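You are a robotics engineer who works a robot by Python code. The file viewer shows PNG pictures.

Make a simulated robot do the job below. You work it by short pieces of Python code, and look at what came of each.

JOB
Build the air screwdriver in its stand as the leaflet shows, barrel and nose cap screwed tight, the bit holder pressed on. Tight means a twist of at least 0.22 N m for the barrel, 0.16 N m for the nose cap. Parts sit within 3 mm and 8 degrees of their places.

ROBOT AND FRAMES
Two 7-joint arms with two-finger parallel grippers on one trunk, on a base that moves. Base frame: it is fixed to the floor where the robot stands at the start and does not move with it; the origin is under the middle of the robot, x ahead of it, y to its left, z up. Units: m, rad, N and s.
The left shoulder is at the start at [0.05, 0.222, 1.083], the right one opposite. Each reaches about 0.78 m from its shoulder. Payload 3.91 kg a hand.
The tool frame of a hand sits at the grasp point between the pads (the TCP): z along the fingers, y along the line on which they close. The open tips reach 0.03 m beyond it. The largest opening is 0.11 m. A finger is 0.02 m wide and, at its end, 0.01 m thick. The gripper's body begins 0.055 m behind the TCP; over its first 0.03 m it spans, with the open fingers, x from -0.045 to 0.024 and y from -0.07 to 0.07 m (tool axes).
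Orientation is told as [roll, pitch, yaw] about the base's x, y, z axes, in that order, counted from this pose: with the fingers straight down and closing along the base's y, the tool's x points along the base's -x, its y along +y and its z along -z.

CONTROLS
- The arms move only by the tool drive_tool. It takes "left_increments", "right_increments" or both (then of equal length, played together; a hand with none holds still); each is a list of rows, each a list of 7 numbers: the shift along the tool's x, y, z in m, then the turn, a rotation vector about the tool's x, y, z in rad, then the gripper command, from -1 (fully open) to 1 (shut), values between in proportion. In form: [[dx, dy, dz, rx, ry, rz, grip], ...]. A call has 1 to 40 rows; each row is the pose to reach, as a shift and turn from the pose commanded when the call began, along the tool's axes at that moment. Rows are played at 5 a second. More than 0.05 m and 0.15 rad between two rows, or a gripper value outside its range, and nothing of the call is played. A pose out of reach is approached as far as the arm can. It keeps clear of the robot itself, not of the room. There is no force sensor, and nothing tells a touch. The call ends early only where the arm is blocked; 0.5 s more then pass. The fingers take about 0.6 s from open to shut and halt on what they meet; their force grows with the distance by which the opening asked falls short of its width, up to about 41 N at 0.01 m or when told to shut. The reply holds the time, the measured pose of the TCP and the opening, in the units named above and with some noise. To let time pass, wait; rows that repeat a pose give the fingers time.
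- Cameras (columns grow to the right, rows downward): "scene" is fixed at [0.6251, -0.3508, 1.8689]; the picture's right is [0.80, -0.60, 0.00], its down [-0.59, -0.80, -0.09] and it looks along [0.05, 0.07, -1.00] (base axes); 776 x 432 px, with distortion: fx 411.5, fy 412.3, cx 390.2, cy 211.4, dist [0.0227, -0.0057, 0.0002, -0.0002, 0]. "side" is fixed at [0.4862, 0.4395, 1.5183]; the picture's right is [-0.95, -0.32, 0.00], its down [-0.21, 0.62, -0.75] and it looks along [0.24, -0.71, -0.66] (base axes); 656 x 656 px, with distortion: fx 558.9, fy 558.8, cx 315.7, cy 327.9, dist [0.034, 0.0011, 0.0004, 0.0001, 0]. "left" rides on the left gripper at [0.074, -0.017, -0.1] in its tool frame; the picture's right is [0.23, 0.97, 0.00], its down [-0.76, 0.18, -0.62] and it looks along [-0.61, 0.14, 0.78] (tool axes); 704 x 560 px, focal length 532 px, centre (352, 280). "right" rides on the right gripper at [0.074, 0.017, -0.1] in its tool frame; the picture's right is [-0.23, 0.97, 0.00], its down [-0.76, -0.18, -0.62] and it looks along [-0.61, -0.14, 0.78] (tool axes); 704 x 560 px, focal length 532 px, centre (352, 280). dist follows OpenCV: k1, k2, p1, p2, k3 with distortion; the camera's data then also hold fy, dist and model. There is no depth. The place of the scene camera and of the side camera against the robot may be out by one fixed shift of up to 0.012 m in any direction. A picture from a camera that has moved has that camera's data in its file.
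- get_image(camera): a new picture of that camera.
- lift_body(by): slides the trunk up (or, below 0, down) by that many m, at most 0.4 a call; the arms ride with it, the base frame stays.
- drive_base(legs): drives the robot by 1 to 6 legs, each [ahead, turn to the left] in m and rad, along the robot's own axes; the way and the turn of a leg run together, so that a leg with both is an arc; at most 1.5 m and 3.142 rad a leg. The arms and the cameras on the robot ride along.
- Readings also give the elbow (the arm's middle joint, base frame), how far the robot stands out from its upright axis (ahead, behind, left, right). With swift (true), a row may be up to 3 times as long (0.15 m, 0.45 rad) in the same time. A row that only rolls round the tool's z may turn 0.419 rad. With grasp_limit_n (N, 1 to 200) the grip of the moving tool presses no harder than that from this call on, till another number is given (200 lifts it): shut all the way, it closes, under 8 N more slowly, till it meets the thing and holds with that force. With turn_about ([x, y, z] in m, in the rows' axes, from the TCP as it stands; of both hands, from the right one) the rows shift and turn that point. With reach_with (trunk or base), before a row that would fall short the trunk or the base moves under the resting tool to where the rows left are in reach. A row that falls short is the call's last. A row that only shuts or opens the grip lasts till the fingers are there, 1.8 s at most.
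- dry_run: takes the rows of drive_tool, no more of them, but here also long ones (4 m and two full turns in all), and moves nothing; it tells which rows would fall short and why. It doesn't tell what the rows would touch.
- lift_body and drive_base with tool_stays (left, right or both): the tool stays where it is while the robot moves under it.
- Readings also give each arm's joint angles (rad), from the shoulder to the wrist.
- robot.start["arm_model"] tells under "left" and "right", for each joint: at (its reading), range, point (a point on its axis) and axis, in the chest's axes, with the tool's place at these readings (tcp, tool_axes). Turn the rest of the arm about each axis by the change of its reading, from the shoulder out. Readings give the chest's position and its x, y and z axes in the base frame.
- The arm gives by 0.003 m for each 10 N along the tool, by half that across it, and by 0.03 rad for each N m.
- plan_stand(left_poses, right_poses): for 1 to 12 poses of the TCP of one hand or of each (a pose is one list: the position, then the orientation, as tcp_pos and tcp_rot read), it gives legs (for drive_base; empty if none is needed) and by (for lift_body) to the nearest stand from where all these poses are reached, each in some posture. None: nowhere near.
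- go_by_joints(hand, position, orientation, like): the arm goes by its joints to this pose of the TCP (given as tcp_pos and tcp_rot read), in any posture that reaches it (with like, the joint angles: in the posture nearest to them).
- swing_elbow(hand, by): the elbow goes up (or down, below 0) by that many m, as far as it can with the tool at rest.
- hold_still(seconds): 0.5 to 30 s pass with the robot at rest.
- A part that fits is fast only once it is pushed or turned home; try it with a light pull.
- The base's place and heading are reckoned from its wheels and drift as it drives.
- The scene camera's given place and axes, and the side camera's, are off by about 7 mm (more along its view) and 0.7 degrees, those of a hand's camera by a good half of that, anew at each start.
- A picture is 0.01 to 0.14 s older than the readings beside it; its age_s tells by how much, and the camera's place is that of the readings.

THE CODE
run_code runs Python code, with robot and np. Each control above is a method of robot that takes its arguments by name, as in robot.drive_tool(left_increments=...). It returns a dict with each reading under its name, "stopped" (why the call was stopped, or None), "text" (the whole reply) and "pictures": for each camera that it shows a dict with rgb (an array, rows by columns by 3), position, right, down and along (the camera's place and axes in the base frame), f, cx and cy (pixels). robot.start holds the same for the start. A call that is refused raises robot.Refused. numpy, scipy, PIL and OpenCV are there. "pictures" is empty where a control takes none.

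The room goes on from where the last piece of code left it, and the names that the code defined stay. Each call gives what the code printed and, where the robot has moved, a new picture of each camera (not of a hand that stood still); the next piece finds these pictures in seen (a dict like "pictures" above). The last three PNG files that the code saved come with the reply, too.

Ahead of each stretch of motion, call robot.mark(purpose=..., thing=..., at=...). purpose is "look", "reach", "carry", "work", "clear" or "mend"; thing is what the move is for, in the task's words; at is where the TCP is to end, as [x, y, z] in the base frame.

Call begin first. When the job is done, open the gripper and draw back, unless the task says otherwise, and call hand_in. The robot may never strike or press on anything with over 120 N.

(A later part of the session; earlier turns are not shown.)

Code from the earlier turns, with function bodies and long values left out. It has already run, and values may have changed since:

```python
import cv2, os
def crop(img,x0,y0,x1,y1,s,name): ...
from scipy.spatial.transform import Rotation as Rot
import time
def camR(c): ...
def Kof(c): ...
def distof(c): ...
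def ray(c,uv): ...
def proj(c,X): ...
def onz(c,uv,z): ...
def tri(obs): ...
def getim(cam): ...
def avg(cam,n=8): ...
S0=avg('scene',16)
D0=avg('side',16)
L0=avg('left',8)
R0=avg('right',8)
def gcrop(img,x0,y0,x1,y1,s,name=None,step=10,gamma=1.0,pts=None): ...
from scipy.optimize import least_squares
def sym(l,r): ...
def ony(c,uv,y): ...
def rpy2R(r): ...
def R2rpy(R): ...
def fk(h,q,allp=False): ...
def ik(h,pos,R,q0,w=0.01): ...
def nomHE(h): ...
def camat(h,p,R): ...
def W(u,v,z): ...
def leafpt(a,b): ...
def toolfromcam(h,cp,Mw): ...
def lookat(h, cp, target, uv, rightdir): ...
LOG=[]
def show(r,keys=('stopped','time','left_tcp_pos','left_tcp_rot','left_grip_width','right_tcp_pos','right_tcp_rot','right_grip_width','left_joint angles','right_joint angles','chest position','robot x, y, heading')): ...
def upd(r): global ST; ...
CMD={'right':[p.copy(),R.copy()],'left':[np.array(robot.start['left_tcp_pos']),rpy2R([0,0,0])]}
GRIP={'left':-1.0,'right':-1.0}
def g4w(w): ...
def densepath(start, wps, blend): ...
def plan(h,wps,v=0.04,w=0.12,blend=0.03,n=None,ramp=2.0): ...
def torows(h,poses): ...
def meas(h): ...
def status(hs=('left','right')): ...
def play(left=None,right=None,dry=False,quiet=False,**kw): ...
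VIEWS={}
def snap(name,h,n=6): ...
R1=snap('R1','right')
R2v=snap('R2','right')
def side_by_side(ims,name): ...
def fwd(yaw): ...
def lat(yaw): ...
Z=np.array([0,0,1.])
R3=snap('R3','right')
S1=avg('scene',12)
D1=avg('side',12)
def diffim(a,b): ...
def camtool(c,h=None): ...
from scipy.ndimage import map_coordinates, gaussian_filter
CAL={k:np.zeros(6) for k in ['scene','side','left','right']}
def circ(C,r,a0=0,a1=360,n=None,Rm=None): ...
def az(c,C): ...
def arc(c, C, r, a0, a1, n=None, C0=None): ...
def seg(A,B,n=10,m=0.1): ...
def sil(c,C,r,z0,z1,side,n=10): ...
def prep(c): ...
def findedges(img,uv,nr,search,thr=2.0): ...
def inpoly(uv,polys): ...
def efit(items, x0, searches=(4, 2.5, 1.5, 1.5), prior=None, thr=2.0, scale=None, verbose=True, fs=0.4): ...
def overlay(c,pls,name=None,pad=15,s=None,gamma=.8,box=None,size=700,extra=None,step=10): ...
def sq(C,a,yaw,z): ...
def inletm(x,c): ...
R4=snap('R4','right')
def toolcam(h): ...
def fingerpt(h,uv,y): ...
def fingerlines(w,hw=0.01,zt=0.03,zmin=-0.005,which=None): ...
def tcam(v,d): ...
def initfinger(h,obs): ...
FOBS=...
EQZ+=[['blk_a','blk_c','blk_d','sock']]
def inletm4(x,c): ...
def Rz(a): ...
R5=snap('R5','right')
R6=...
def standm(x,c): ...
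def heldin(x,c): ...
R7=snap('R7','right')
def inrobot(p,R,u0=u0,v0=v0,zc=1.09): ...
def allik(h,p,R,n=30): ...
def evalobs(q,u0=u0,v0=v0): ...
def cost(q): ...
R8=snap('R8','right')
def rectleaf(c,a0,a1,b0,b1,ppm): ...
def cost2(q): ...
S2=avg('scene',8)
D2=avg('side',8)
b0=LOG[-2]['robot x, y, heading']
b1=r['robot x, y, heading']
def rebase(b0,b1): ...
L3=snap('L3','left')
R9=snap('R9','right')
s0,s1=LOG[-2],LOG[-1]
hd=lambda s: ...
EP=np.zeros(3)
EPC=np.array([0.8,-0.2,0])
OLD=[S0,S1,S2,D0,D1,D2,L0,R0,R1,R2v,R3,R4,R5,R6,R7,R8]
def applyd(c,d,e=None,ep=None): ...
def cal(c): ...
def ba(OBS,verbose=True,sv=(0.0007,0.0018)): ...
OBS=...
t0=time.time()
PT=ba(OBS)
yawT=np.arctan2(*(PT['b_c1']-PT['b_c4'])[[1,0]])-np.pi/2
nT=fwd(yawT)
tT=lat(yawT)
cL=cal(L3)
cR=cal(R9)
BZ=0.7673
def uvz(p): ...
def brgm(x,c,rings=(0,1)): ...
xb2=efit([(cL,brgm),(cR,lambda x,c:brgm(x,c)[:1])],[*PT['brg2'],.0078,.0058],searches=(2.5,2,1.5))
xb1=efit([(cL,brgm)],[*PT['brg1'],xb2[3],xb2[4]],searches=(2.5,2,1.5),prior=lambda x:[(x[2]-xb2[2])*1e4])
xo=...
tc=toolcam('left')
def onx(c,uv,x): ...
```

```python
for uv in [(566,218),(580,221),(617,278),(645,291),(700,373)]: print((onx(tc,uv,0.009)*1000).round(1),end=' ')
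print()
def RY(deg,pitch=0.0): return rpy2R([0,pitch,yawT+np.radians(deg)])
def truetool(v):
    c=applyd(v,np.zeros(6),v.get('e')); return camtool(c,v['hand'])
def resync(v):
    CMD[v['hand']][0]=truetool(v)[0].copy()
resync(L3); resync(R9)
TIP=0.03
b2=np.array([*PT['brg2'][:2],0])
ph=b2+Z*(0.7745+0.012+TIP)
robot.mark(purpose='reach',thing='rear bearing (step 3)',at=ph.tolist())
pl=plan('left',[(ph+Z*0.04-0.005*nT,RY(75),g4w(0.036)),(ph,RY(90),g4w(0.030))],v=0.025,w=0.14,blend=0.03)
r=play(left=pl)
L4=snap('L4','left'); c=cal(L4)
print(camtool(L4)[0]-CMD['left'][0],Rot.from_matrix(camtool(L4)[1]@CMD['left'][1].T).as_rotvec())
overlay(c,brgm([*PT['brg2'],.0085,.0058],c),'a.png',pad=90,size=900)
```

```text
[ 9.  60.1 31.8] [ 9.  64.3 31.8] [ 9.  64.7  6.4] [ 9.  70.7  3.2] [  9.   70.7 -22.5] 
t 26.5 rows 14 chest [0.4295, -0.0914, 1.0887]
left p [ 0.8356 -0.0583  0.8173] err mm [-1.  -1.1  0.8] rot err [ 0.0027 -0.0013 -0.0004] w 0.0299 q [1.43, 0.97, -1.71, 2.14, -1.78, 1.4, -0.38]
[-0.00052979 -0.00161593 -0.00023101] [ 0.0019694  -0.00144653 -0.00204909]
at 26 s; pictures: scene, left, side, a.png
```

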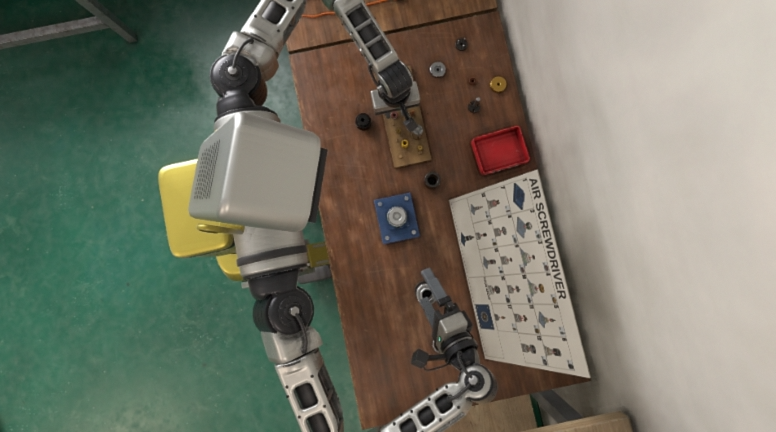

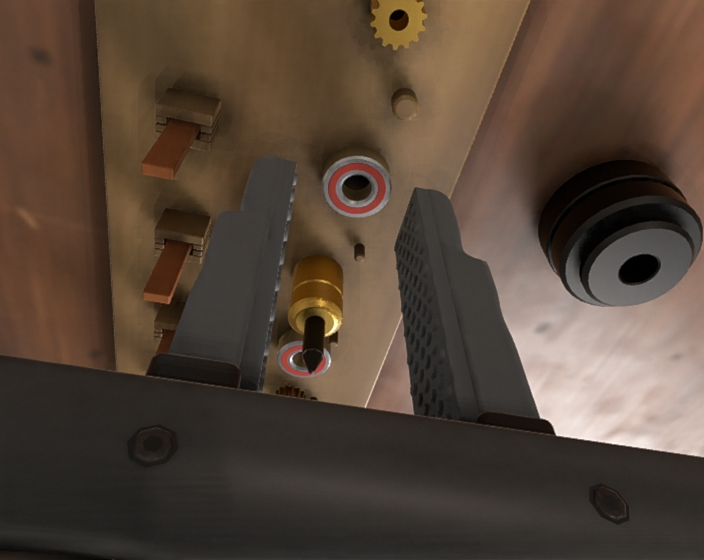

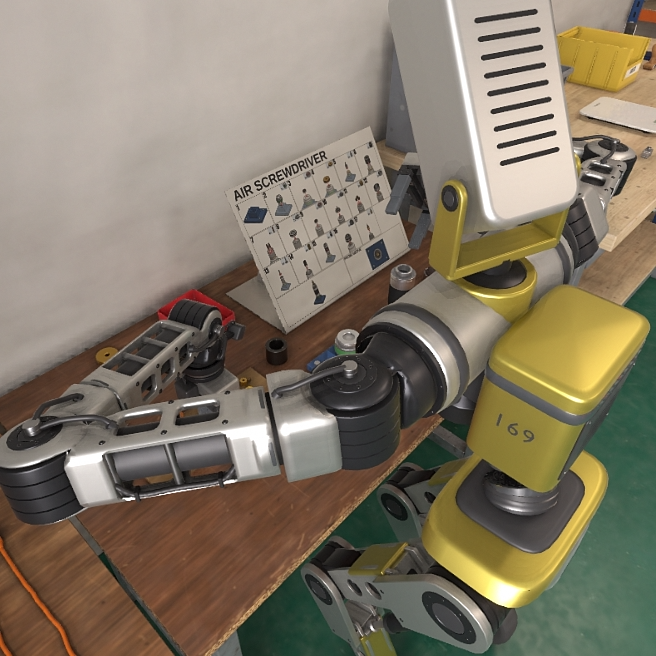

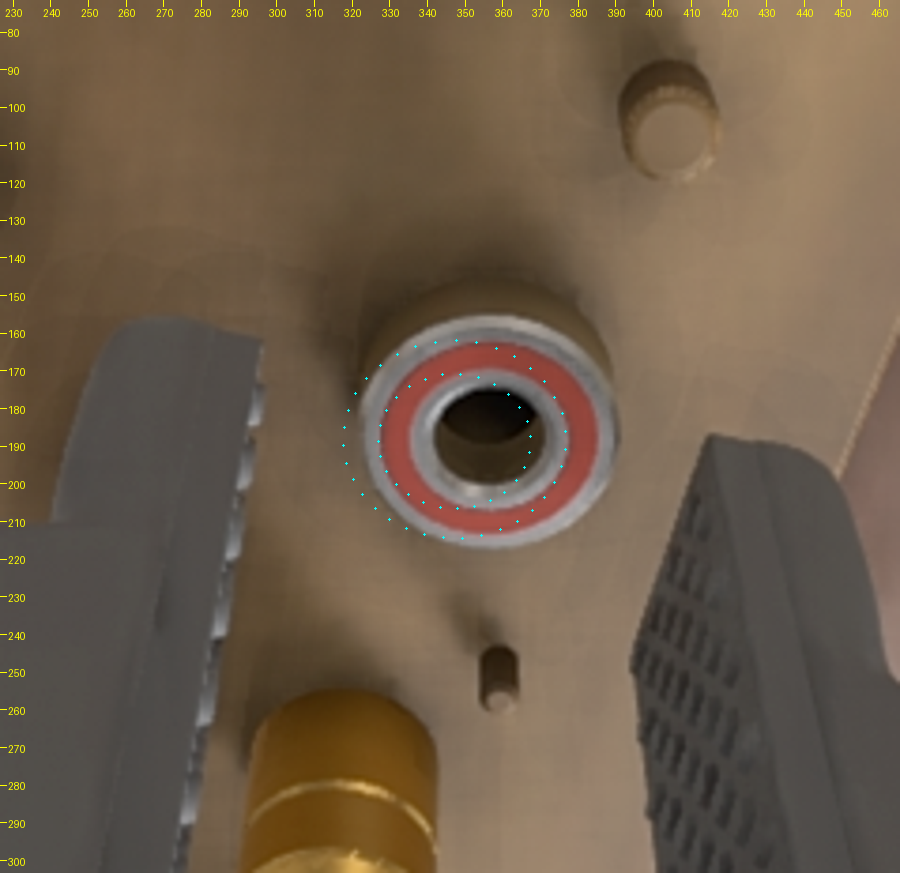

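```python
gcrop(L4['rgb'],130,0,450,390,3.5,'a.png',gamma=.6)
x=efit([(c,lambda x,c:brgm([x[0],x[1],x[2],.0085,.0058],c))],onz(c,(356.6,187.8),.7744),searches=(3,2,1.5))
uvb=proj(c,x); print(uvb)
tc=toolcam('left'); print(proj(tc,[[.01,-.01495,.03],[.01,.01495,.03],[-.01,.01495,.03]]))
```

```text
n [64] of [64] med 0.15 x [0.8344, -0.055, 0.7713] sd mm [0.05, 0.2, 0.37]
[356.26787286 188.72175071]
[[298.88220745 160.50209009]
 [412.00755424 184.69936706]
 [390.9035374  245.86324245]]
at 26 s; pictures: a.png
```

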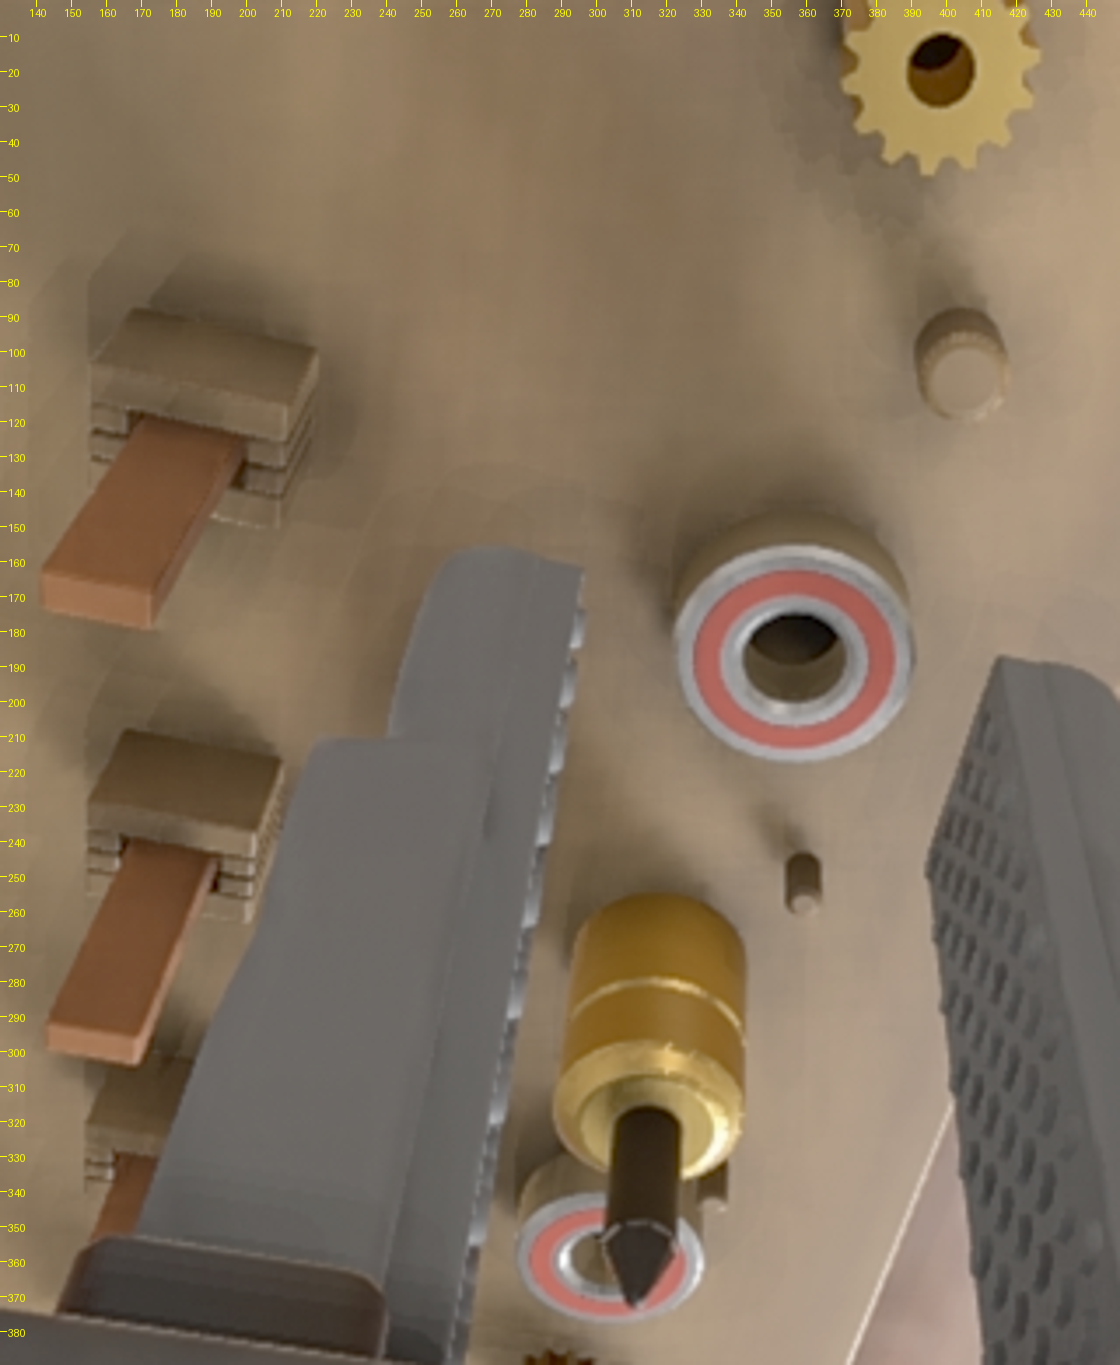

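```python
FO0={'right':list(FOBS['right'])+[([.01,.0504,.03],(526.3,131)),([.01,-.0504,.03],(176.5,208))][:0],
'left':list(FOBS['left'])+[([.01,-.01495,.03],(296,161.5)),([.01,.01495,.03],(414.5,186.5)),([-.01,.01495,.03],(393.7,248))]}
def ff(x):
    r=[]
    for i,h in enumerate(['left','right']):
        d=x[6*i:6*i+6]; c=applyd(camat(h,np.zeros(3),np.eye(3)),d)
        X=np.array([o[0] for o in FO0[h]]); X[:,1]+=np.sign(X[:,1])*x[12]; X[:,0]+=np.sign(X[:,0])*x[13]
        r+=[(proj(c,X)-[o[1] for o in FO0[h]]).ravel()/.5,d/([.0025,.0025,.006]+[.0045]*3)]
    return np.concatenate(r)
s=least_squares(ff,np.zeros(14),x_scale=1e-3); print((s.x*1000).round(2),np.abs(s.fun).max())
DG,DW=s.x[12:]
FOBS={h:[([X[0]+np.sign(X[0])*DW,X[1]+np.sign(X[1])*DG,X[2]],uv) for X,uv in FO0[h]] for h in FO0}
OBS+=[('brg2',L4,tuple(uvb),.4),('gear2',L4,(398.2,19.5),.5),('peg2',L4,(405.2,109.5),.5),('bittip',L4,(311.3,373),.8),('nose',L4,(639.5,268.8),.7),('brg1',L4,(303.5,358.7),.7),('peg3',L4,(358.7,257.5),.6),('peg3',L3,(294.5,153),.6),
('vane1',L4,(157,171),.7),('vane1',L3,(195,277),.7),('vane1',R9,(487.5,115),1),('vane2',L4,(156.7,297.5),.7),('vane2',L3,(277.5,291),.7),('vane2',R9,(501.5,104.3),1),('vane3',L3,(356.5,305),.7),('vane3',R9,(514,95),1),('vane4',L3,(432.5,318),.7),('vane4',R9,(526,86.5),1)]
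def projfast(c,X):
    X=np.array(X,float); Xc=(X.reshape(-1,3)-c['position'])@np.array([c['right'],c['down'],c['along']]).T
    p=Xc[:,:2]/Xc[:,2:]
    if 'dist' in c:
        k1,k2,p1,p2,k3=c['dist']; r2=(p*p).sum(1); x,y=p.T; g=1+k1*r2+k2*r2*r2
        p=np.c_[x*g+2*p1*x*y+p2*(r2+2*x*x),y*g+p1*(r2+2*y*y)+2*p2*x*y]
    p=p*[c['f'],c.get('fy',c['f'])]+[c['cx'],c['cy']]
    return p[0] if X.ndim==1 else p
proj=projfast
PT=ba(OBS)
for k in ['brg2','b_c1','inl_top','vane1','vane2','gear2','peg2','nose']: print(k,uvz(PT[k]))
```

```text
[ 0.88 -1.73  3.93 -0.14  1.81  0.27  0.64  1.79 -8.91  0.05 -0.17  1.8
  0.94 -0.08] 3.787284882161771
left [ 0.4 -2.   3.9 -1.8  4.7  0.2]
right [ 0.1  2.1 -8.9  1.7  2.6  4.2]
EP [ 0.2 -2.  -7.9] rms 0.43
['R7'] [ 0.1 -1.   0.1 -0.  -0.8 -0.6]
['R8'] [ 0.6  0.7  0.1  1.1 -0.4  0.9]
['R9'] [ 0.1  0.  -0.1  0.9  0.9 -0.5]
['L3'] [-0.3  0.1 -0.6  0.4  0.4 -0.3]
['L4'] [ 0.2 -0.1  0.4  0.1 -0.2  0.4]
brg2 [0.7804 0.2999 0.7767]
b_c1 [0.7507 0.429  0.77  ]
inl_top [0.728  0.025  0.8359]
vane1 [0.8287 0.2908 0.8044]
vane2 [0.8284 0.3286 0.8048]
gear2 [0.7817 0.2535 0.7796]
peg2 [0.773  0.2752 0.7744]
nose [0.6937 0.3012 0.7873]
at 26 s; pictures: none, as the robot has not moved
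```

```python
BZ=0.7700; TZ=0.762
resync(L4)
pg=np.r_[PT['brg2'][:2],BZ+0.0025+TIP]
print('shift',((pg-CMD['left'][0])*1000).round(1))
def seq(h,parts):
    # parts: list of lists of poses or ('plan', wps, kwargs); returns one pose list
    sv=[x.copy() for x in CMD[h]],GRIP[h]; out=[]
    for p in parts:
        if isinstance(p,dict): q=plan(h,**p)
        else: q=[(CMD[h][0] if a is None else a,CMD[h][1] if b is None else b,GRIP[h] if g is None else g) for a,b,g in p]
        out+=q; CMD[h]=[q[-1][0].copy(),q[-1][1].copy()]; GRIP[h]=q[-1][2]
    CMD[h],GRIP[h]=sv; return out
def grip(g,n=1): return [(None,None,g)]*n
robot.mark(purpose='reach',thing='rear bearing (step 3)',at=pg.tolist())
r=play(left=seq('left',[dict(wps=[(pg+Z*0.008,),(pg,)],v=0.006,blend=0.003),grip(None),grip(1.0)]),grasp_limit_n=12)
L5=snap('L5','left'); c=cal(L5)
print(camtool(L5)[0]-CMD['left'][0])
overlay(c,brgm([*PT['brg2'],.0084,.0058],c),'a.png',pad=90,size=900)
```

```text
shift [ -2.3   0.8 -14.2]
t 28.7 rows 7 chest [0.4295, -0.0914, 1.0887]
left p [ 0.8328 -0.0592  0.8028] err mm [-1.2 -1.1  0.3] rot err [ 0.0019 -0.0031  0.0036] w 0.0194 q [1.4, 0.96, -1.73, 2.13, -1.82, 1.38, -0.36]
[-0.00032938 -0.00103277  0.00022712]
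at 29 s; pictures: scene, left, side, a.png
```

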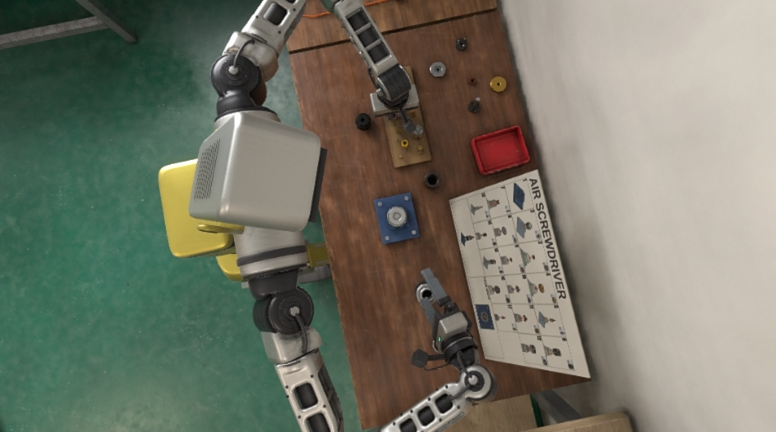

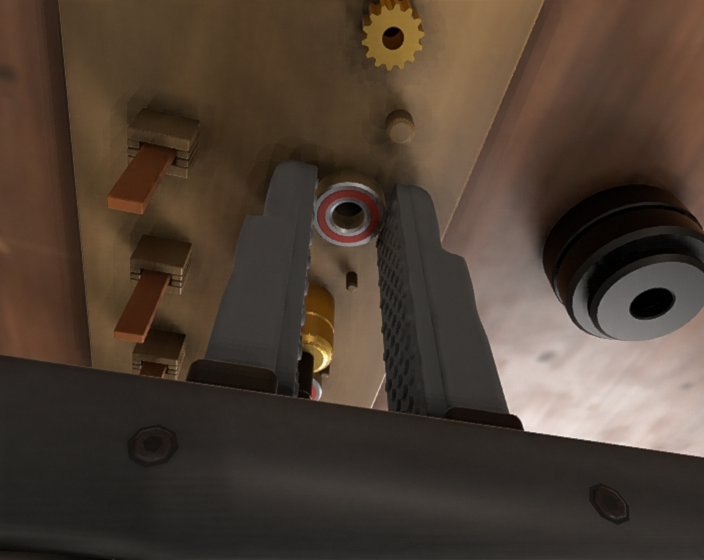

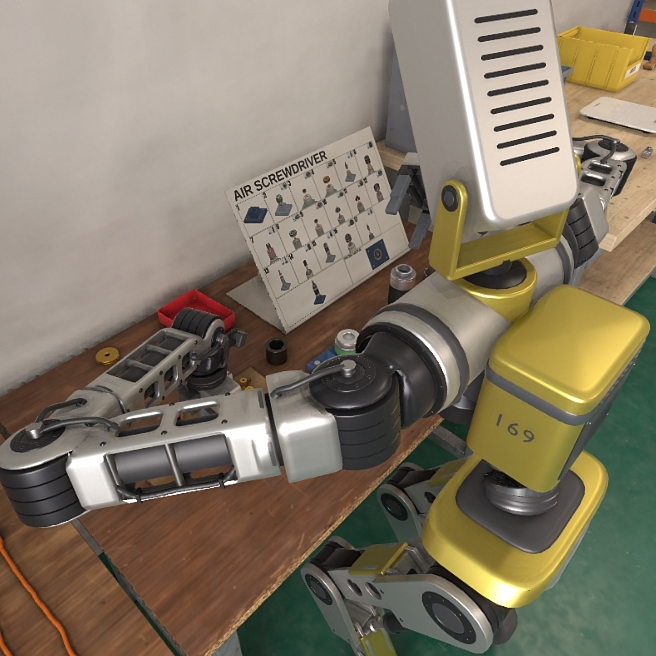

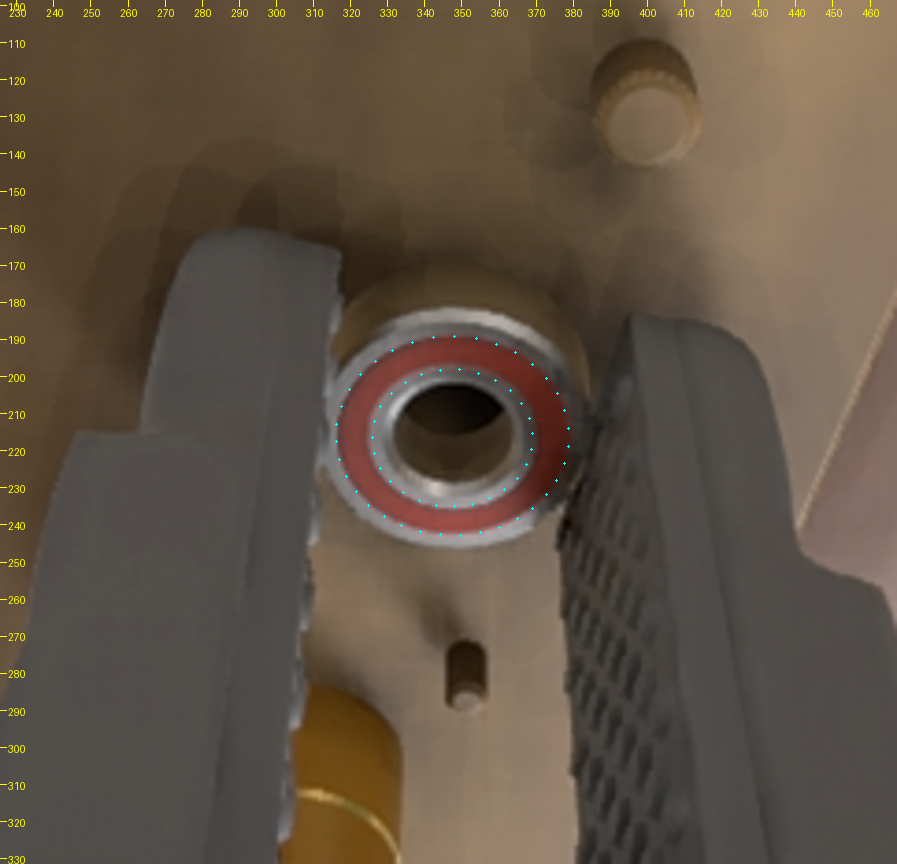

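```python
xb=efit([(c,lambda x,c:brgm([x[0],x[1],0.7767,x[2],x[3]],c))],[*PT['brg2'][:2],.0084,.0058],searches=(2,1.5))
RB=xb[2:4].copy()
pt,Rt=camtool(L5); held=Rt.T@(np.r_[xb[:2],0.7767]-pt); print('bearing top in tool',(held*1000).round(2))
AX=np.r_[PT['inl_top'][:2],0]; ZI=PT['inl_top'][2]
Rp=RY(40)
ph=AX+Z*(ZI+0.007+0.007)-Rp@held
p0=CMD['left'][0]
robot.mark(purpose='carry',thing='rear bearing (step 3)',at=ph.tolist())
pl=plan('left',[(p0+Z*0.045,RY(90)),(p0+(ph-p0)*[.5,.5,0]+Z*0.095,RY(65)),(ph+Z*0.016,Rp),(ph,Rp)],v=[0.02,0.04,0.04,0.01],blend=[0.02,0.05,0.012])
r=play(left=pl)
L6=snap('L6','left'); c=cal(L6); R10=snap('R10','right'); cr=cal(R10)
pt,Rt=camtool(L6); print(pt-CMD['left'][0],Rot.from_matrix(Rt@CMD['left'][1].T).as_rotvec())
pb=pt+Rt@held
def inltop(x,c): return [circ(x[:3],.0209),arc(c,[x[0],x[1],x[2]-.0148],.0251,-75,75),arc(c,[x[0],x[1],x[2]-.0276],.0251,-75,75)]
side_by_side([overlay(c,brgm([*pb,*RB],c)+inltop(PT['inl_top'],c),size=750),overlay(cr,brgm([*pb,*RB],cr)+inltop(PT['inl_top'],cr),size=650)],'a.png')
```

```text
n [64] of [64] med 0.06 x [0.834, -0.0582, 0.0084, 0.0061] sd mm [0.02, 0.02, 0.02, 0.02]
bearing top in tool [-0.9   0.19 26.03]
t 31.7 rows 13 chest [0.4295, -0.0914, 1.0889]
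left p [ 0.6692 -0.2857  0.8761] err mm [-0.3 -0.2  0.2] rot err [0.0009 0.0044 0.0023] w 0.0194 q [1.55, 0.02, -1.62, 1.83, -1.61, 1.52, -0.64]
[ 0.00180011 -0.00041153  0.00117828] [0.00033033 0.00358575 0.00248499]
at 32 s; pictures: scene, left, side, a.png
```

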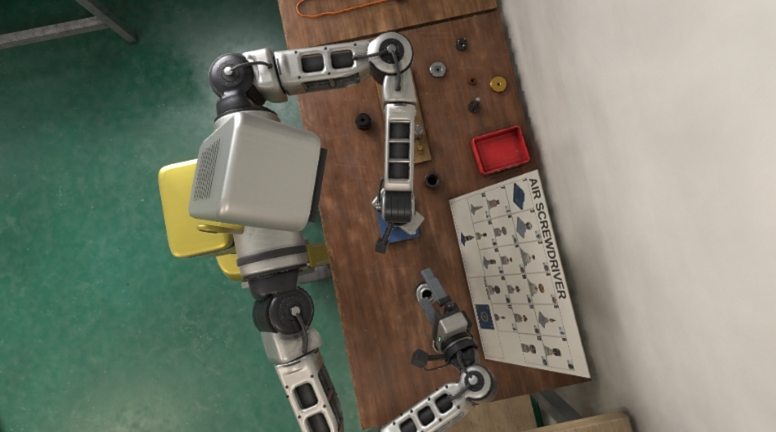

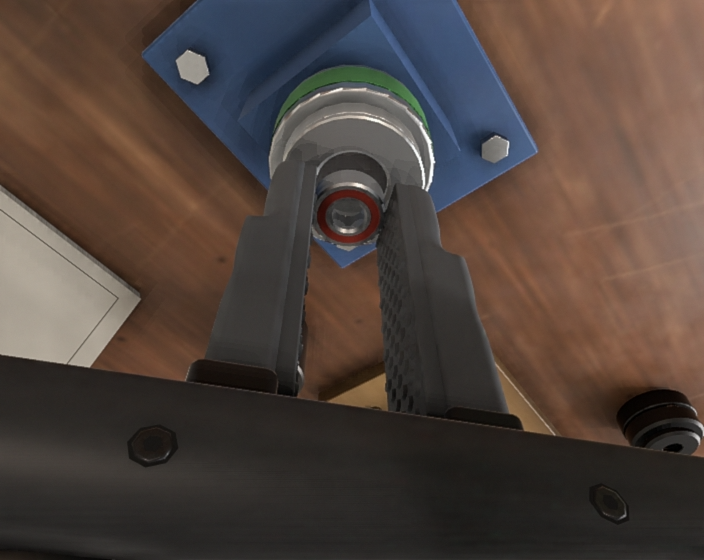

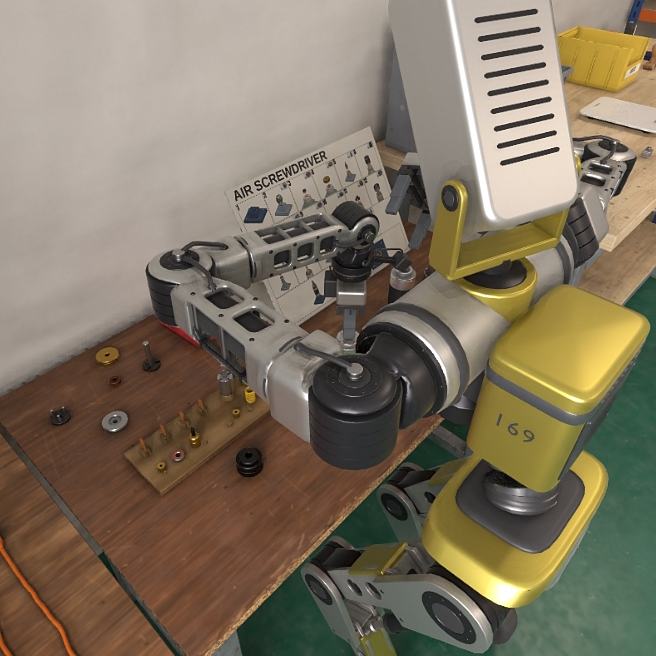

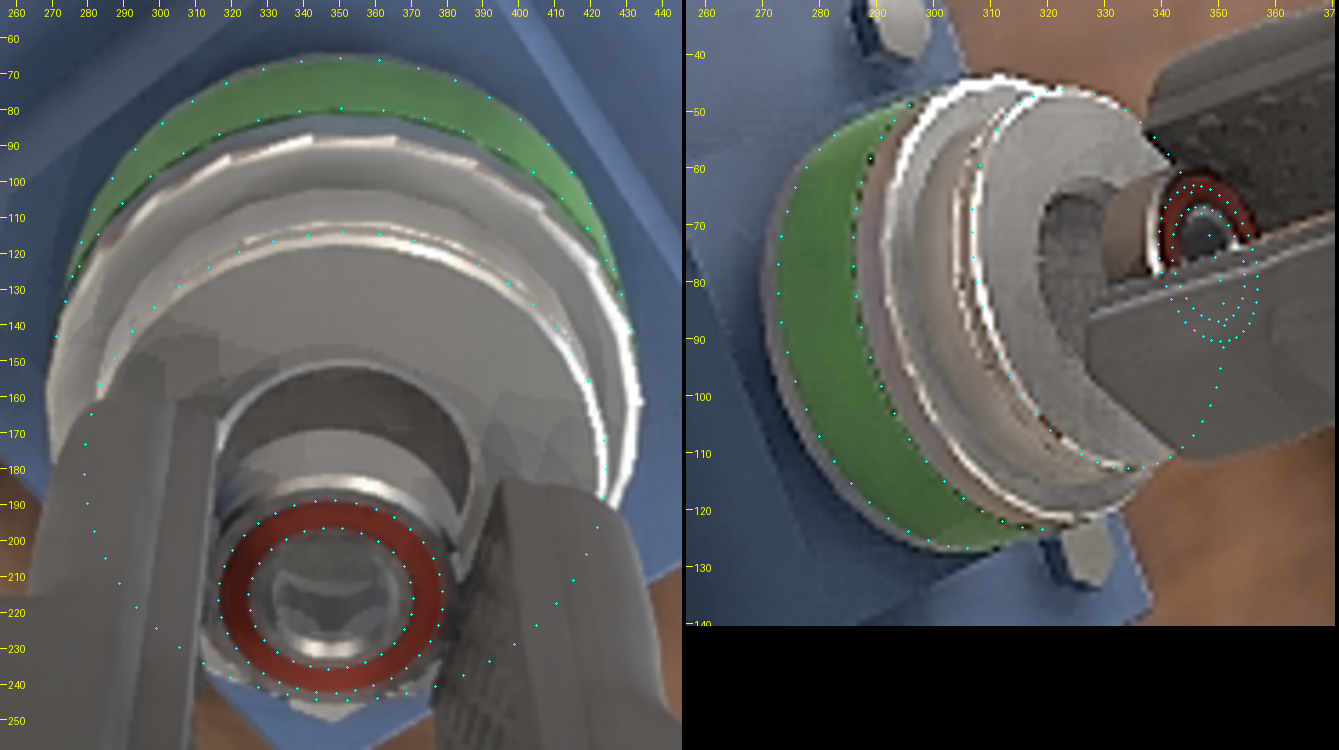

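```python
def shifted(c,t): o=dict(c); o['position']=c['position']+t; return o
def fingermask(h,w,grow=0.0015):
    tc=toolcam(h); polys=[]
    for s in(-1,1):
        for (t,z0,z1) in [(.0105,.031,.0),(.017,.006,-.05)]:
            P=[[x,s*(w/2+y),z] for x in(-.01-grow,.01+grow) for y in(-grow*.3,t+grow) for z in(z0+grow,z1)]
            polys.append(cv2.convexHull(proj(tc,P).astype(np.float32)).reshape(-1,2))
    polys.append([(0,352),(704,450),(704,560),(0,560)] if h=='left' else [(0,400),(704,293),(704,560),(0,560)])
    return polys
def handmask(c,p,R,w,grow=0.001):
    polys=[]
    for s in(-1,1):
        for (t,z0,z1) in [(.0105,.03,.0),(.017,.006,-.06)]:
            P=np.array([[x,s*(w/2+y),z] for x in(-.01-grow,.01+grow) for y in(-grow*.3,t+grow) for z in(z0+grow,z1)])@R.T+p
            polys.append(cv2.convexHull(proj(c,P).astype(np.float32)).reshape(-1,2))
    return polys
# the inlet's circles, measured in the clear right views with the present calibration
def inlm(x,c): return [circ(x[:3],x[3]),circ(x[:3],x[4]),arc(c,[x[0],x[1],x[5]],x[7],-75,75),arc(c,[x[0],x[1],x[6]],x[7],-75,75)]
xin=efit([(cal(R9),inlm),(cal(R8),inlm),(cal(R7),inlm)],[*PT['inl_top'],.0209,.0115,ZI-.0148,ZI-.0276,.0251],searches=(3,2,1.5))
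mL=fingermask('left',.0194); mR=handmask(cr,pt,Rt,.0194)
print('left view alone',end=' '); xl=efit([(c,lambda x,c:[circ(x[:3],xin[4]),arc(c,[x[0],x[1],x[2]+xin[5]-xin[2]],xin[7],-75,75),arc(c,[x[0],x[1],x[2]+xin[6]-xin[2]],xin[7],-75,75)],mL+[[(315,180),(380,180),(380,260),(315,260)]])],xin[:3],searches=(3,2,1.5))
print('right view alone',end=' '); xr=efit([(cr,lambda x,c:[circ(x[:3],xin[3]),arc(c,[x[0],x[1],x[2]+xin[5]-xin[2]],xin[7],-75,75),arc(c,[x[0],x[1],x[2]+xin[6]-xin[2]],xin[7],-75,75)],mR+[[(329,58),(360,58),(360,90),(329,90)]])],xin[:3],searches=(2,1.5),prior=lambda x:(x-xin[:3])*1000)
c2=shifted(c,xin[:3]-xl); cr2=shifted(cr,xin[:3]-xr)
xb=efit([(c2,lambda x,c:brgm([*x,*RB],c))],pb+xin[:3]-xl,searches=(2,1.5))
xb_=efit([(c2,lambda x,c:brgm([*x,*RB],c)),(cr2,lambda x,c:brgm([*x,*RB],c),mR)],xb-0.0008*nT,searches=(2,1.5))
print('offset',(xin[:3]-xb)*1000,(xin[:3]-xb_)*1000)
side_by_side([overlay(c2,brgm([*xb_,*RB],c2)+[circ(xin[:3],xin[4])],size=650),overlay(cr2,brgm([*xb_,*RB],cr2)+[circ(xin[:3],xin[4])],size=650,pad=8)],'a.png')
```

```text
n [136, 143, 141] of [144, 144, 144] med 0.28 x [0.6704, -0.285, 0.8365, 0.0206, 0.0114, 0.8219, 0.8088, 0.0254] sd mm [0.05, 0.02, 0.04, 0.03, 0.02, 0.09, 0.1, 0.05]
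left view alone n [53] of [93] med 0.48 x [0.6699, -0.2853, 0.8394] sd mm [0.12, 0.08, 0.37]
right view alone n [72] of [93] med 0.28 x [0.6702, -0.2853, 0.8367] sd mm [0.16, 0.29, 0.32]
n [64] of [64] med 0.09 x [0.6729, -0.2851, 0.8475] sd mm [0.15, 0.08, 0.27]
n [42, 13] of [64, 64] med 0.59 x [0.6705, -0.2855, 0.8501] sd mm [0.23, 0.13, 0.4]
offset [ -2.49992204   0.02992106 -11.02241668] [ -0.11060343   0.49350307 -13.5361511 ]
at 32 s; pictures: a.png
```

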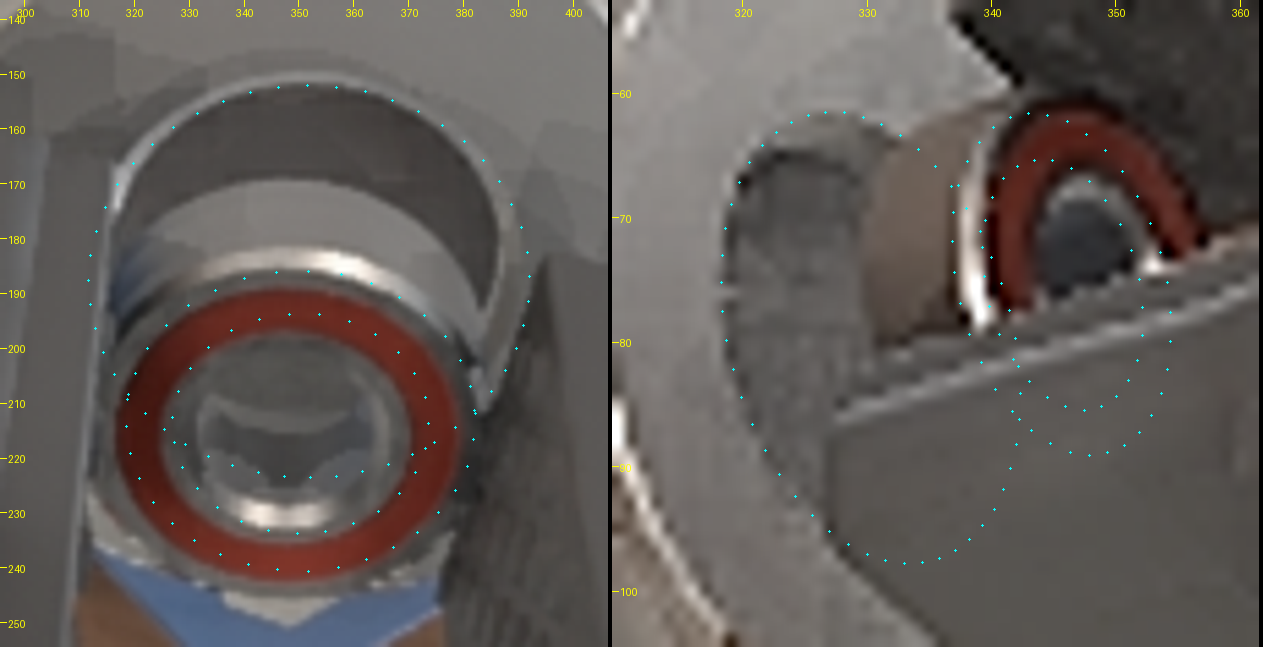

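```python
def blob(v,uv,rad=20,thr=None):
    x,y=int(round(uv[0])),int(round(uv[1])); a=v['rgb'][max(0,y-rad):y+rad+1,max(0,x-rad):x+rad+1].astype(float)
    g=a[...,0]; g=cv2.resize(g,None,fx=4,fy=4,interpolation=cv2.INTER_CUBIC)
    cy,cx=(y-max(0,y-rad))*4+2,(x-max(0,x-rad))*4+2
    fg=np.median(g[cy-6:cy+7,cx-6:cx+7]); bg=np.median(np.r_[g[0],g[-1],g[:,0],g[:,-1]])
    m=(g>(fg+bg)/2).astype(np.uint8); m=cv2.morphologyEx(m,cv2.MORPH_OPEN,np.ones((7,7),np.uint8))
    n,lab=cv2.connectedComponents(m); ys,xs=np.nonzero(lab==lab[cy,cx])
    return np.array([(xs.mean()+.5)/4-.5+max(0,x-rad),(ys.mean()+.5)/4-.5+max(0,y-rad)]),np.sqrt(len(xs)/16/np.pi)
for k in ['bolt_a','bolt_b','bolt_c','bolt_d']:
    u=proj(c,PT[k]); print(k,u.round(1))
for k in ['bolt_a','bolt_c']:
    b,rr=blob(L6,proj(c,PT[k]),24); print(k,b,rr); OBS.append((k,L6,tuple(b),.3))
for k in ['bolt_d','bolt_c','bolt_a']: print(k,blob(R10,proj(cr,PT[k]),14),blob(R9,proj(cr,PT[k]),14))
print(R10['position'],R9['position'])
for k in ['sc_a','sc_c','blk_d','blk_a','blk_c','nose']: print(k,proj(c,PT[k]).round(1))
gcrop(L6['rgb'],130,0,560,280,3.2,'a.png',gamma=.6)
```

```text
bolt_a [495.3 146.2]
bolt_b [347.8 238.5]
bolt_c [191.6  65.6]
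bolt_d [357.  -80.6]
bolt_a [495.46116151 148.75375224] 13.327299669871433
bolt_c [192.198148    66.71223051] 15.667058147063717
bolt_d (array([201.91454656,  62.36401004]), np.float64(7.58121552417953)) (array([202.50590384,  63.18820082]), np.float64(7.651739977935149))
bolt_c (array([247.2520475 , 169.06552007]), np.float64(6.970082236157695)) (array([247.56364656, 169.48517122]), np.float64(6.985762980917146))
bolt_a (array([294.05034411,  32.54256433]), np.float64(5.765716671700027)) (array([293.97829744,  32.17059219]), np.float64(5.437189593836099))
[ 0.5392 -0.5273  1.0721] [ 0.5388 -0.5272  1.0721]
sc_a [538.1 149.4]
sc_c [140.3  54.2]
blk_d [370.9  14.2]
blk_a [460.6 152. ]
blk_c [237.4 118.9]
nose [672.6 446. ]
at 32 s; pictures: a.png
```

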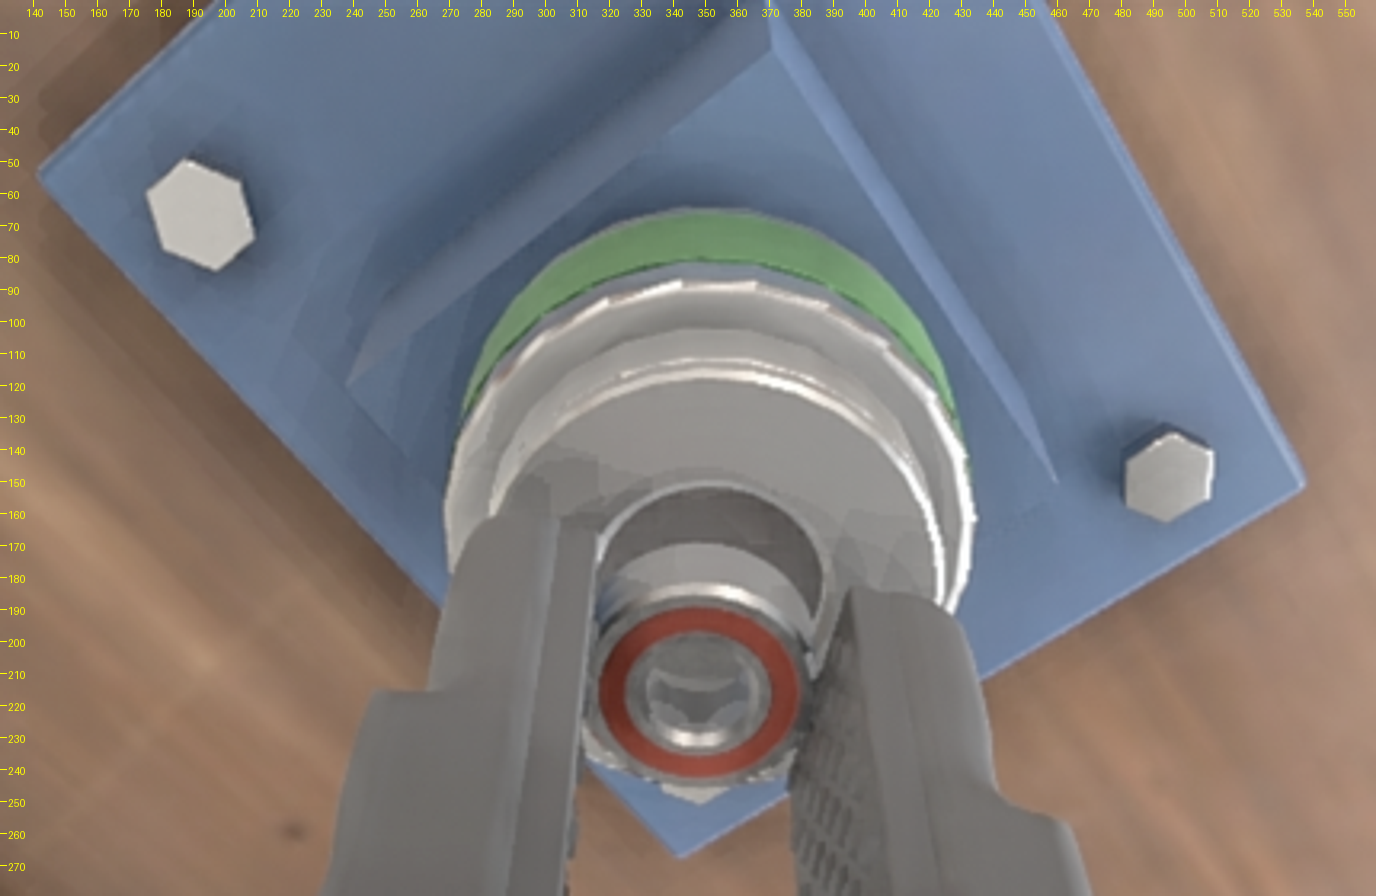

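```python
def center2d(c,model,X0,mask=None,searches=(3,2,1.5),thr=2.0):
    # slide the model across the view only; returns the picture place of its reference point
    d=(X0-c['position']); d/=np.linalg.norm(d); a=np.cross(d,Z); a/=np.linalg.norm(a); b=np.cross(d,a)
    x=efit([(c,lambda x,cc:model(X0+x[0]*a+x[1]*b,cc),mask)],[0,0],searches=searches,verbose=False,thr=thr)
    X=X0+x[0]*a+x[1]*b; return proj(c,X),X
uR,XR=center2d(cr,lambda X,cc:brgm([*X,*RB],cc),pb-0.0012*nT,mR)
uL,XL=center2d(c,lambda X,cc:brgm([*X,*RB],cc),pb)
overlay(cr,brgm([*XR,*RB],cr),'a.png',size=500,pad=8)
OBS+=[('sc_c',L6,(141,54),.7),('sc_a',L6,(537.5,151),.7),('blk_d',L6,(370,16.5),.6),('blk_a',L6,(460,151.3),.7),('blk_c',L6,(237.3,120),.7),('nose',L6,(672.5,447),1),('hb6',L6,tuple(uL),.3),('hb6',R10,tuple(uR),.4)]
for k in ['bolt_d','bolt_c','bolt_a']:
    o=[o for o in OBS if o[0]==k and o[1] is R9][0]
d910=np.array([-.45,-.6])
OBS+=[(o[0],R10,tuple(np.array(o[2])+d910),o[3]) for o in OBS if o[1] is R9 and o[0] in('bolt_d','bolt_c','bolt_a','sc_d','sc_a','sc_c','blk_d')]
PT=ba(OBS)
pt,Rt=truetool(L6); print('hb6 in tool',Rt.T@(PT['hb6']-pt)*1000, 'vs',held*1000)
print(PT['hb6'],PT['inl_top'],PT['sock'],np.mean([PT['bolt_'+k] for k in 'abcd'],0),pt+Rt@held)
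```

```text
left [ 0.6 -2.   3.8 -1.9  3.8 -1. ]
right [-0.   2.1 -8.8  1.8  3.2  5. ]
EP [ 0.4 -2.  -7. ] rms 0.45
['R9'] [ 0.4  0.2 -0.3  0.7  0.9 -0.1]
['L3'] [-0.2  0.  -0.5  0.5  0.2 -0.5]
['L4'] [ 0.2 -0.1  0.5  0.2 -0.2  0.4]
['L6'] [-0.3  0.   0.1 -0.8 -0.2  0.7]
['R10'] [-0.  -0.1  0.1  0.8  0.5 -1. ]
hb6 in tool [-1.90131296  0.42668923 27.66748787] vs [-0.8952991   0.19407908 26.03000755]
[ 0.67260668 -0.28502125  0.84947759] [ 0.6703356  -0.28516724  0.83606924] [ 0.66960486 -0.28492768  0.80248915] [ 0.66970109 -0.28520507  0.77813738] [ 0.67170216 -0.28550841  0.85111833]
at 32 s; pictures: a.png
```

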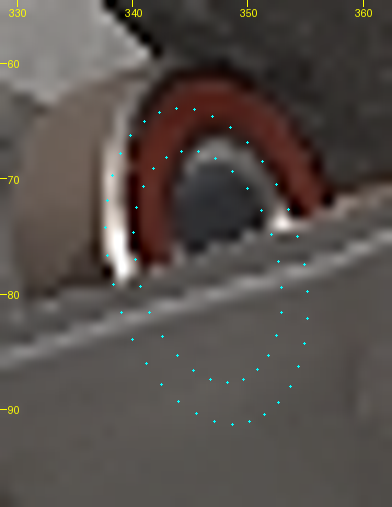

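```python
def feat(c,kind):
    a=gaussian_filter(c['rgb'].astype(float),(0.6,0.6,0))+8; s=a.sum(-1); R_,G_,B_=a[...,0]/s,a[...,1]/s,a[...,2]/s
    f={'red':R_-G_,'green':G_-(R_+B_)/2,'brass':(R_+G_)/2-B_,'blue':B_-R_,'orange':R_-B_}[kind]*400
    o=dict(c); o['_g']=np.repeat(f[...,None],3,-1); return o
cr=cal(R10); c=cal(L6)
uR,XR=center2d(feat(cr,'red'),lambda X,cc:brgm([*X,*RB],cc),pb-0.0009*nT,mR,searches=(2,1.5,1.5))
uL,XL=center2d(feat(c,'red'),lambda X,cc:brgm([*X,*RB],cc),pb)
X,e=tri([(c,uL),(cr,uR)]); print(X,e,Rt.T@(X-pt)*1000)
OBS=[o for o in OBS if o[0]!='hb6']+[('hb6',L6,tuple(uL),.3),('hb6',R10,tuple(uR),.4)]
PT=ba(OBS); pt,Rt=truetool(L6); print('hb6 in tool',Rt.T@(PT['hb6']-pt)*1000)
cr=cal(R10); c=cal(L6)
def inlg(x,c): return [arc(c,[x[0],x[1],x[2]],x[4],-75,75),arc(c,[x[0],x[1],x[3]],x[4],-75,75)]
xg=efit([(feat(c,'green'),inlg),(feat(cr,'green'),inlg)],[*PT['inl_top'][:2],.8215,.8085,.0252],searches=(2,1.5))
print(PT['hb6'],PT['inl_top'],(PT['inl_top']-PT['hb6'])*1000,(PT['inl_top']-pt-Rt@held)*1000)
side_by_side([overlay(cr,brgm([*XR,*RB],cr),size=500,pad=8),overlay(c,[circ(PT['inl_top'],.0114),circ(PT['inl_top']-Z*.001,.0105)]+inlg(xg,c),size=700,pad=8)],'a.png')
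```

```text
[ 0.67157569 -0.28563882  0.85198927] [array([-0.5,  1. ]), array([-0.4, -0.3])] [-0.73617682  0.10171906 25.1595576 ]
left [ 0.5 -1.8  3.8 -0.8  4.6 -0.7]
right [-0.1  2.1 -8.8  1.8  3.4  4.7]
EP [ 0.4 -2.  -7.4] rms 0.45
['R9'] [ 0.3  0.1 -0.3  0.7  1.1 -0.1]
['L3'] [-0.2  0.1 -0.5  0.5  0.1 -0.4]
['L4'] [ 0.2 -0.1  0.5  0.2 -0.2  0.4]
['L6'] [-0.2 -0.1  0.2 -0.7  0.4  0.6]
['R10'] [-0.2 -0.  -0.1  0.6  0.1 -0.7]
hb6 in tool [-0.56931503  0.18607115 25.37845767]
n [35, 42] of [42, 42] med 0.2 x [0.67, -0.2854, 0.8219, 0.8086, 0.0248] sd mm [0.09, 0.08, 0.18, 0.16, 0.09]
[ 0.67146854 -0.28565188  0.85185611] [ 0.67031417 -0.28517702  0.83600865] [ -1.15436454   0.47485987 -15.84746212] [ -1.46431244   0.38204822 -15.19464876]
at 32 s; pictures: a.png
```

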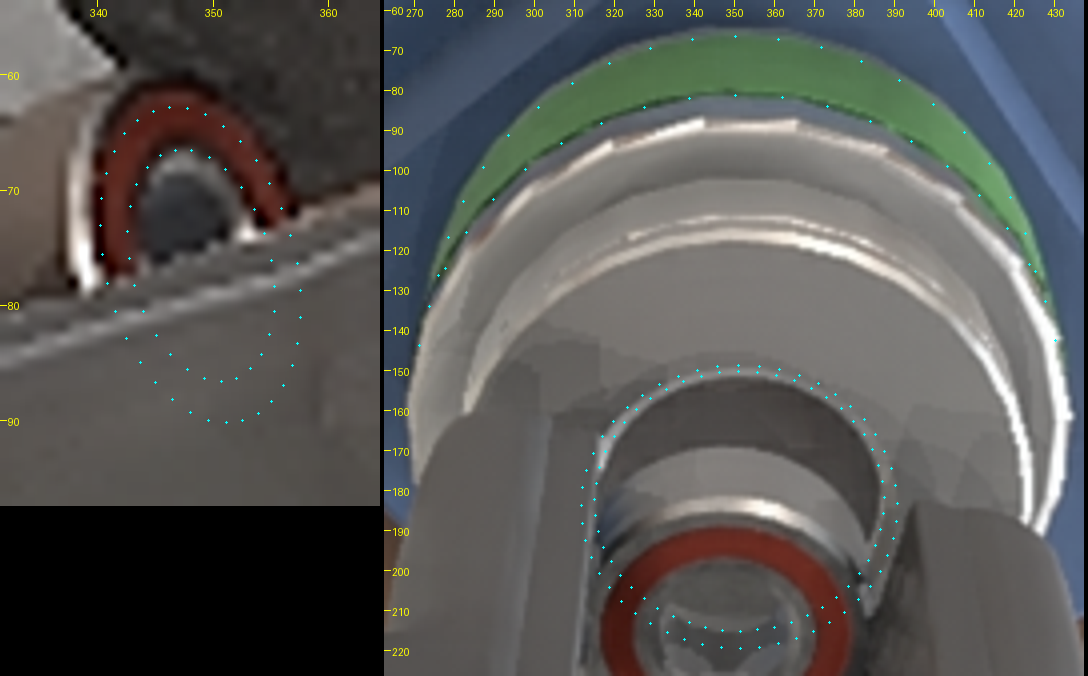

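```python
AX=np.array([0.6702,-0.2852,0]); ZI=0.8362
held=np.array([-0.0007,0.0002,0.0257])
def heldpos(v,held,e=None):
    pt,Rt=camtool(v); return pt+Rt@held+(0 if e is None else e)
E6=truetool(L6)[0]-camtool(L6)[0]
cur=heldpos(L6,held,E6); tgt=AX+Z*(ZI+0.007+0.0015)
p1=CMD['left'][0]+tgt-cur
robot.mark(purpose='carry',thing='rear bearing (step 3)',at=p1.tolist())
r=play(left=plan('left',[(p1,)],v=0.004,ramp=1))
L7=snap('L7','left'); c=cal(L7); R11=snap('R11','right'); cr=cal(R11)
print('left to go',(tgt-heldpos(L7,held,E6))*1000)
for k in ['bolt_a','bolt_c']: print(blob(L7,proj(c,PT[k]),24)[0]-proj(c,PT[k]))
pb=heldpos(L7,held)
side_by_side([overlay(c,brgm([*pb,*RB],c)+[circ(AX+Z*ZI,.0114)],size=650,pad=30),overlay(cr,brgm([*pb,*RB],cr)+[circ(AX+Z*ZI,.0114)],size=650)],'a.png')
```

```text
t 32.7 rows 3 chest [0.4295, -0.0914, 1.0889]
left p [ 0.6678 -0.286   0.8688] err mm [-0.3 -0.9 -0.3] rot err [0.0009 0.0044 0.0053] w 0.0194 q [1.54, 0.02, -1.64, 1.83, -1.62, 1.51, -0.63]
left to go [0.56781509 0.09143205 0.80841183]
[0.35665183 0.12251644]
[1.73707552 0.29997295]
at 33 s; pictures: scene, left, side, a.png
```

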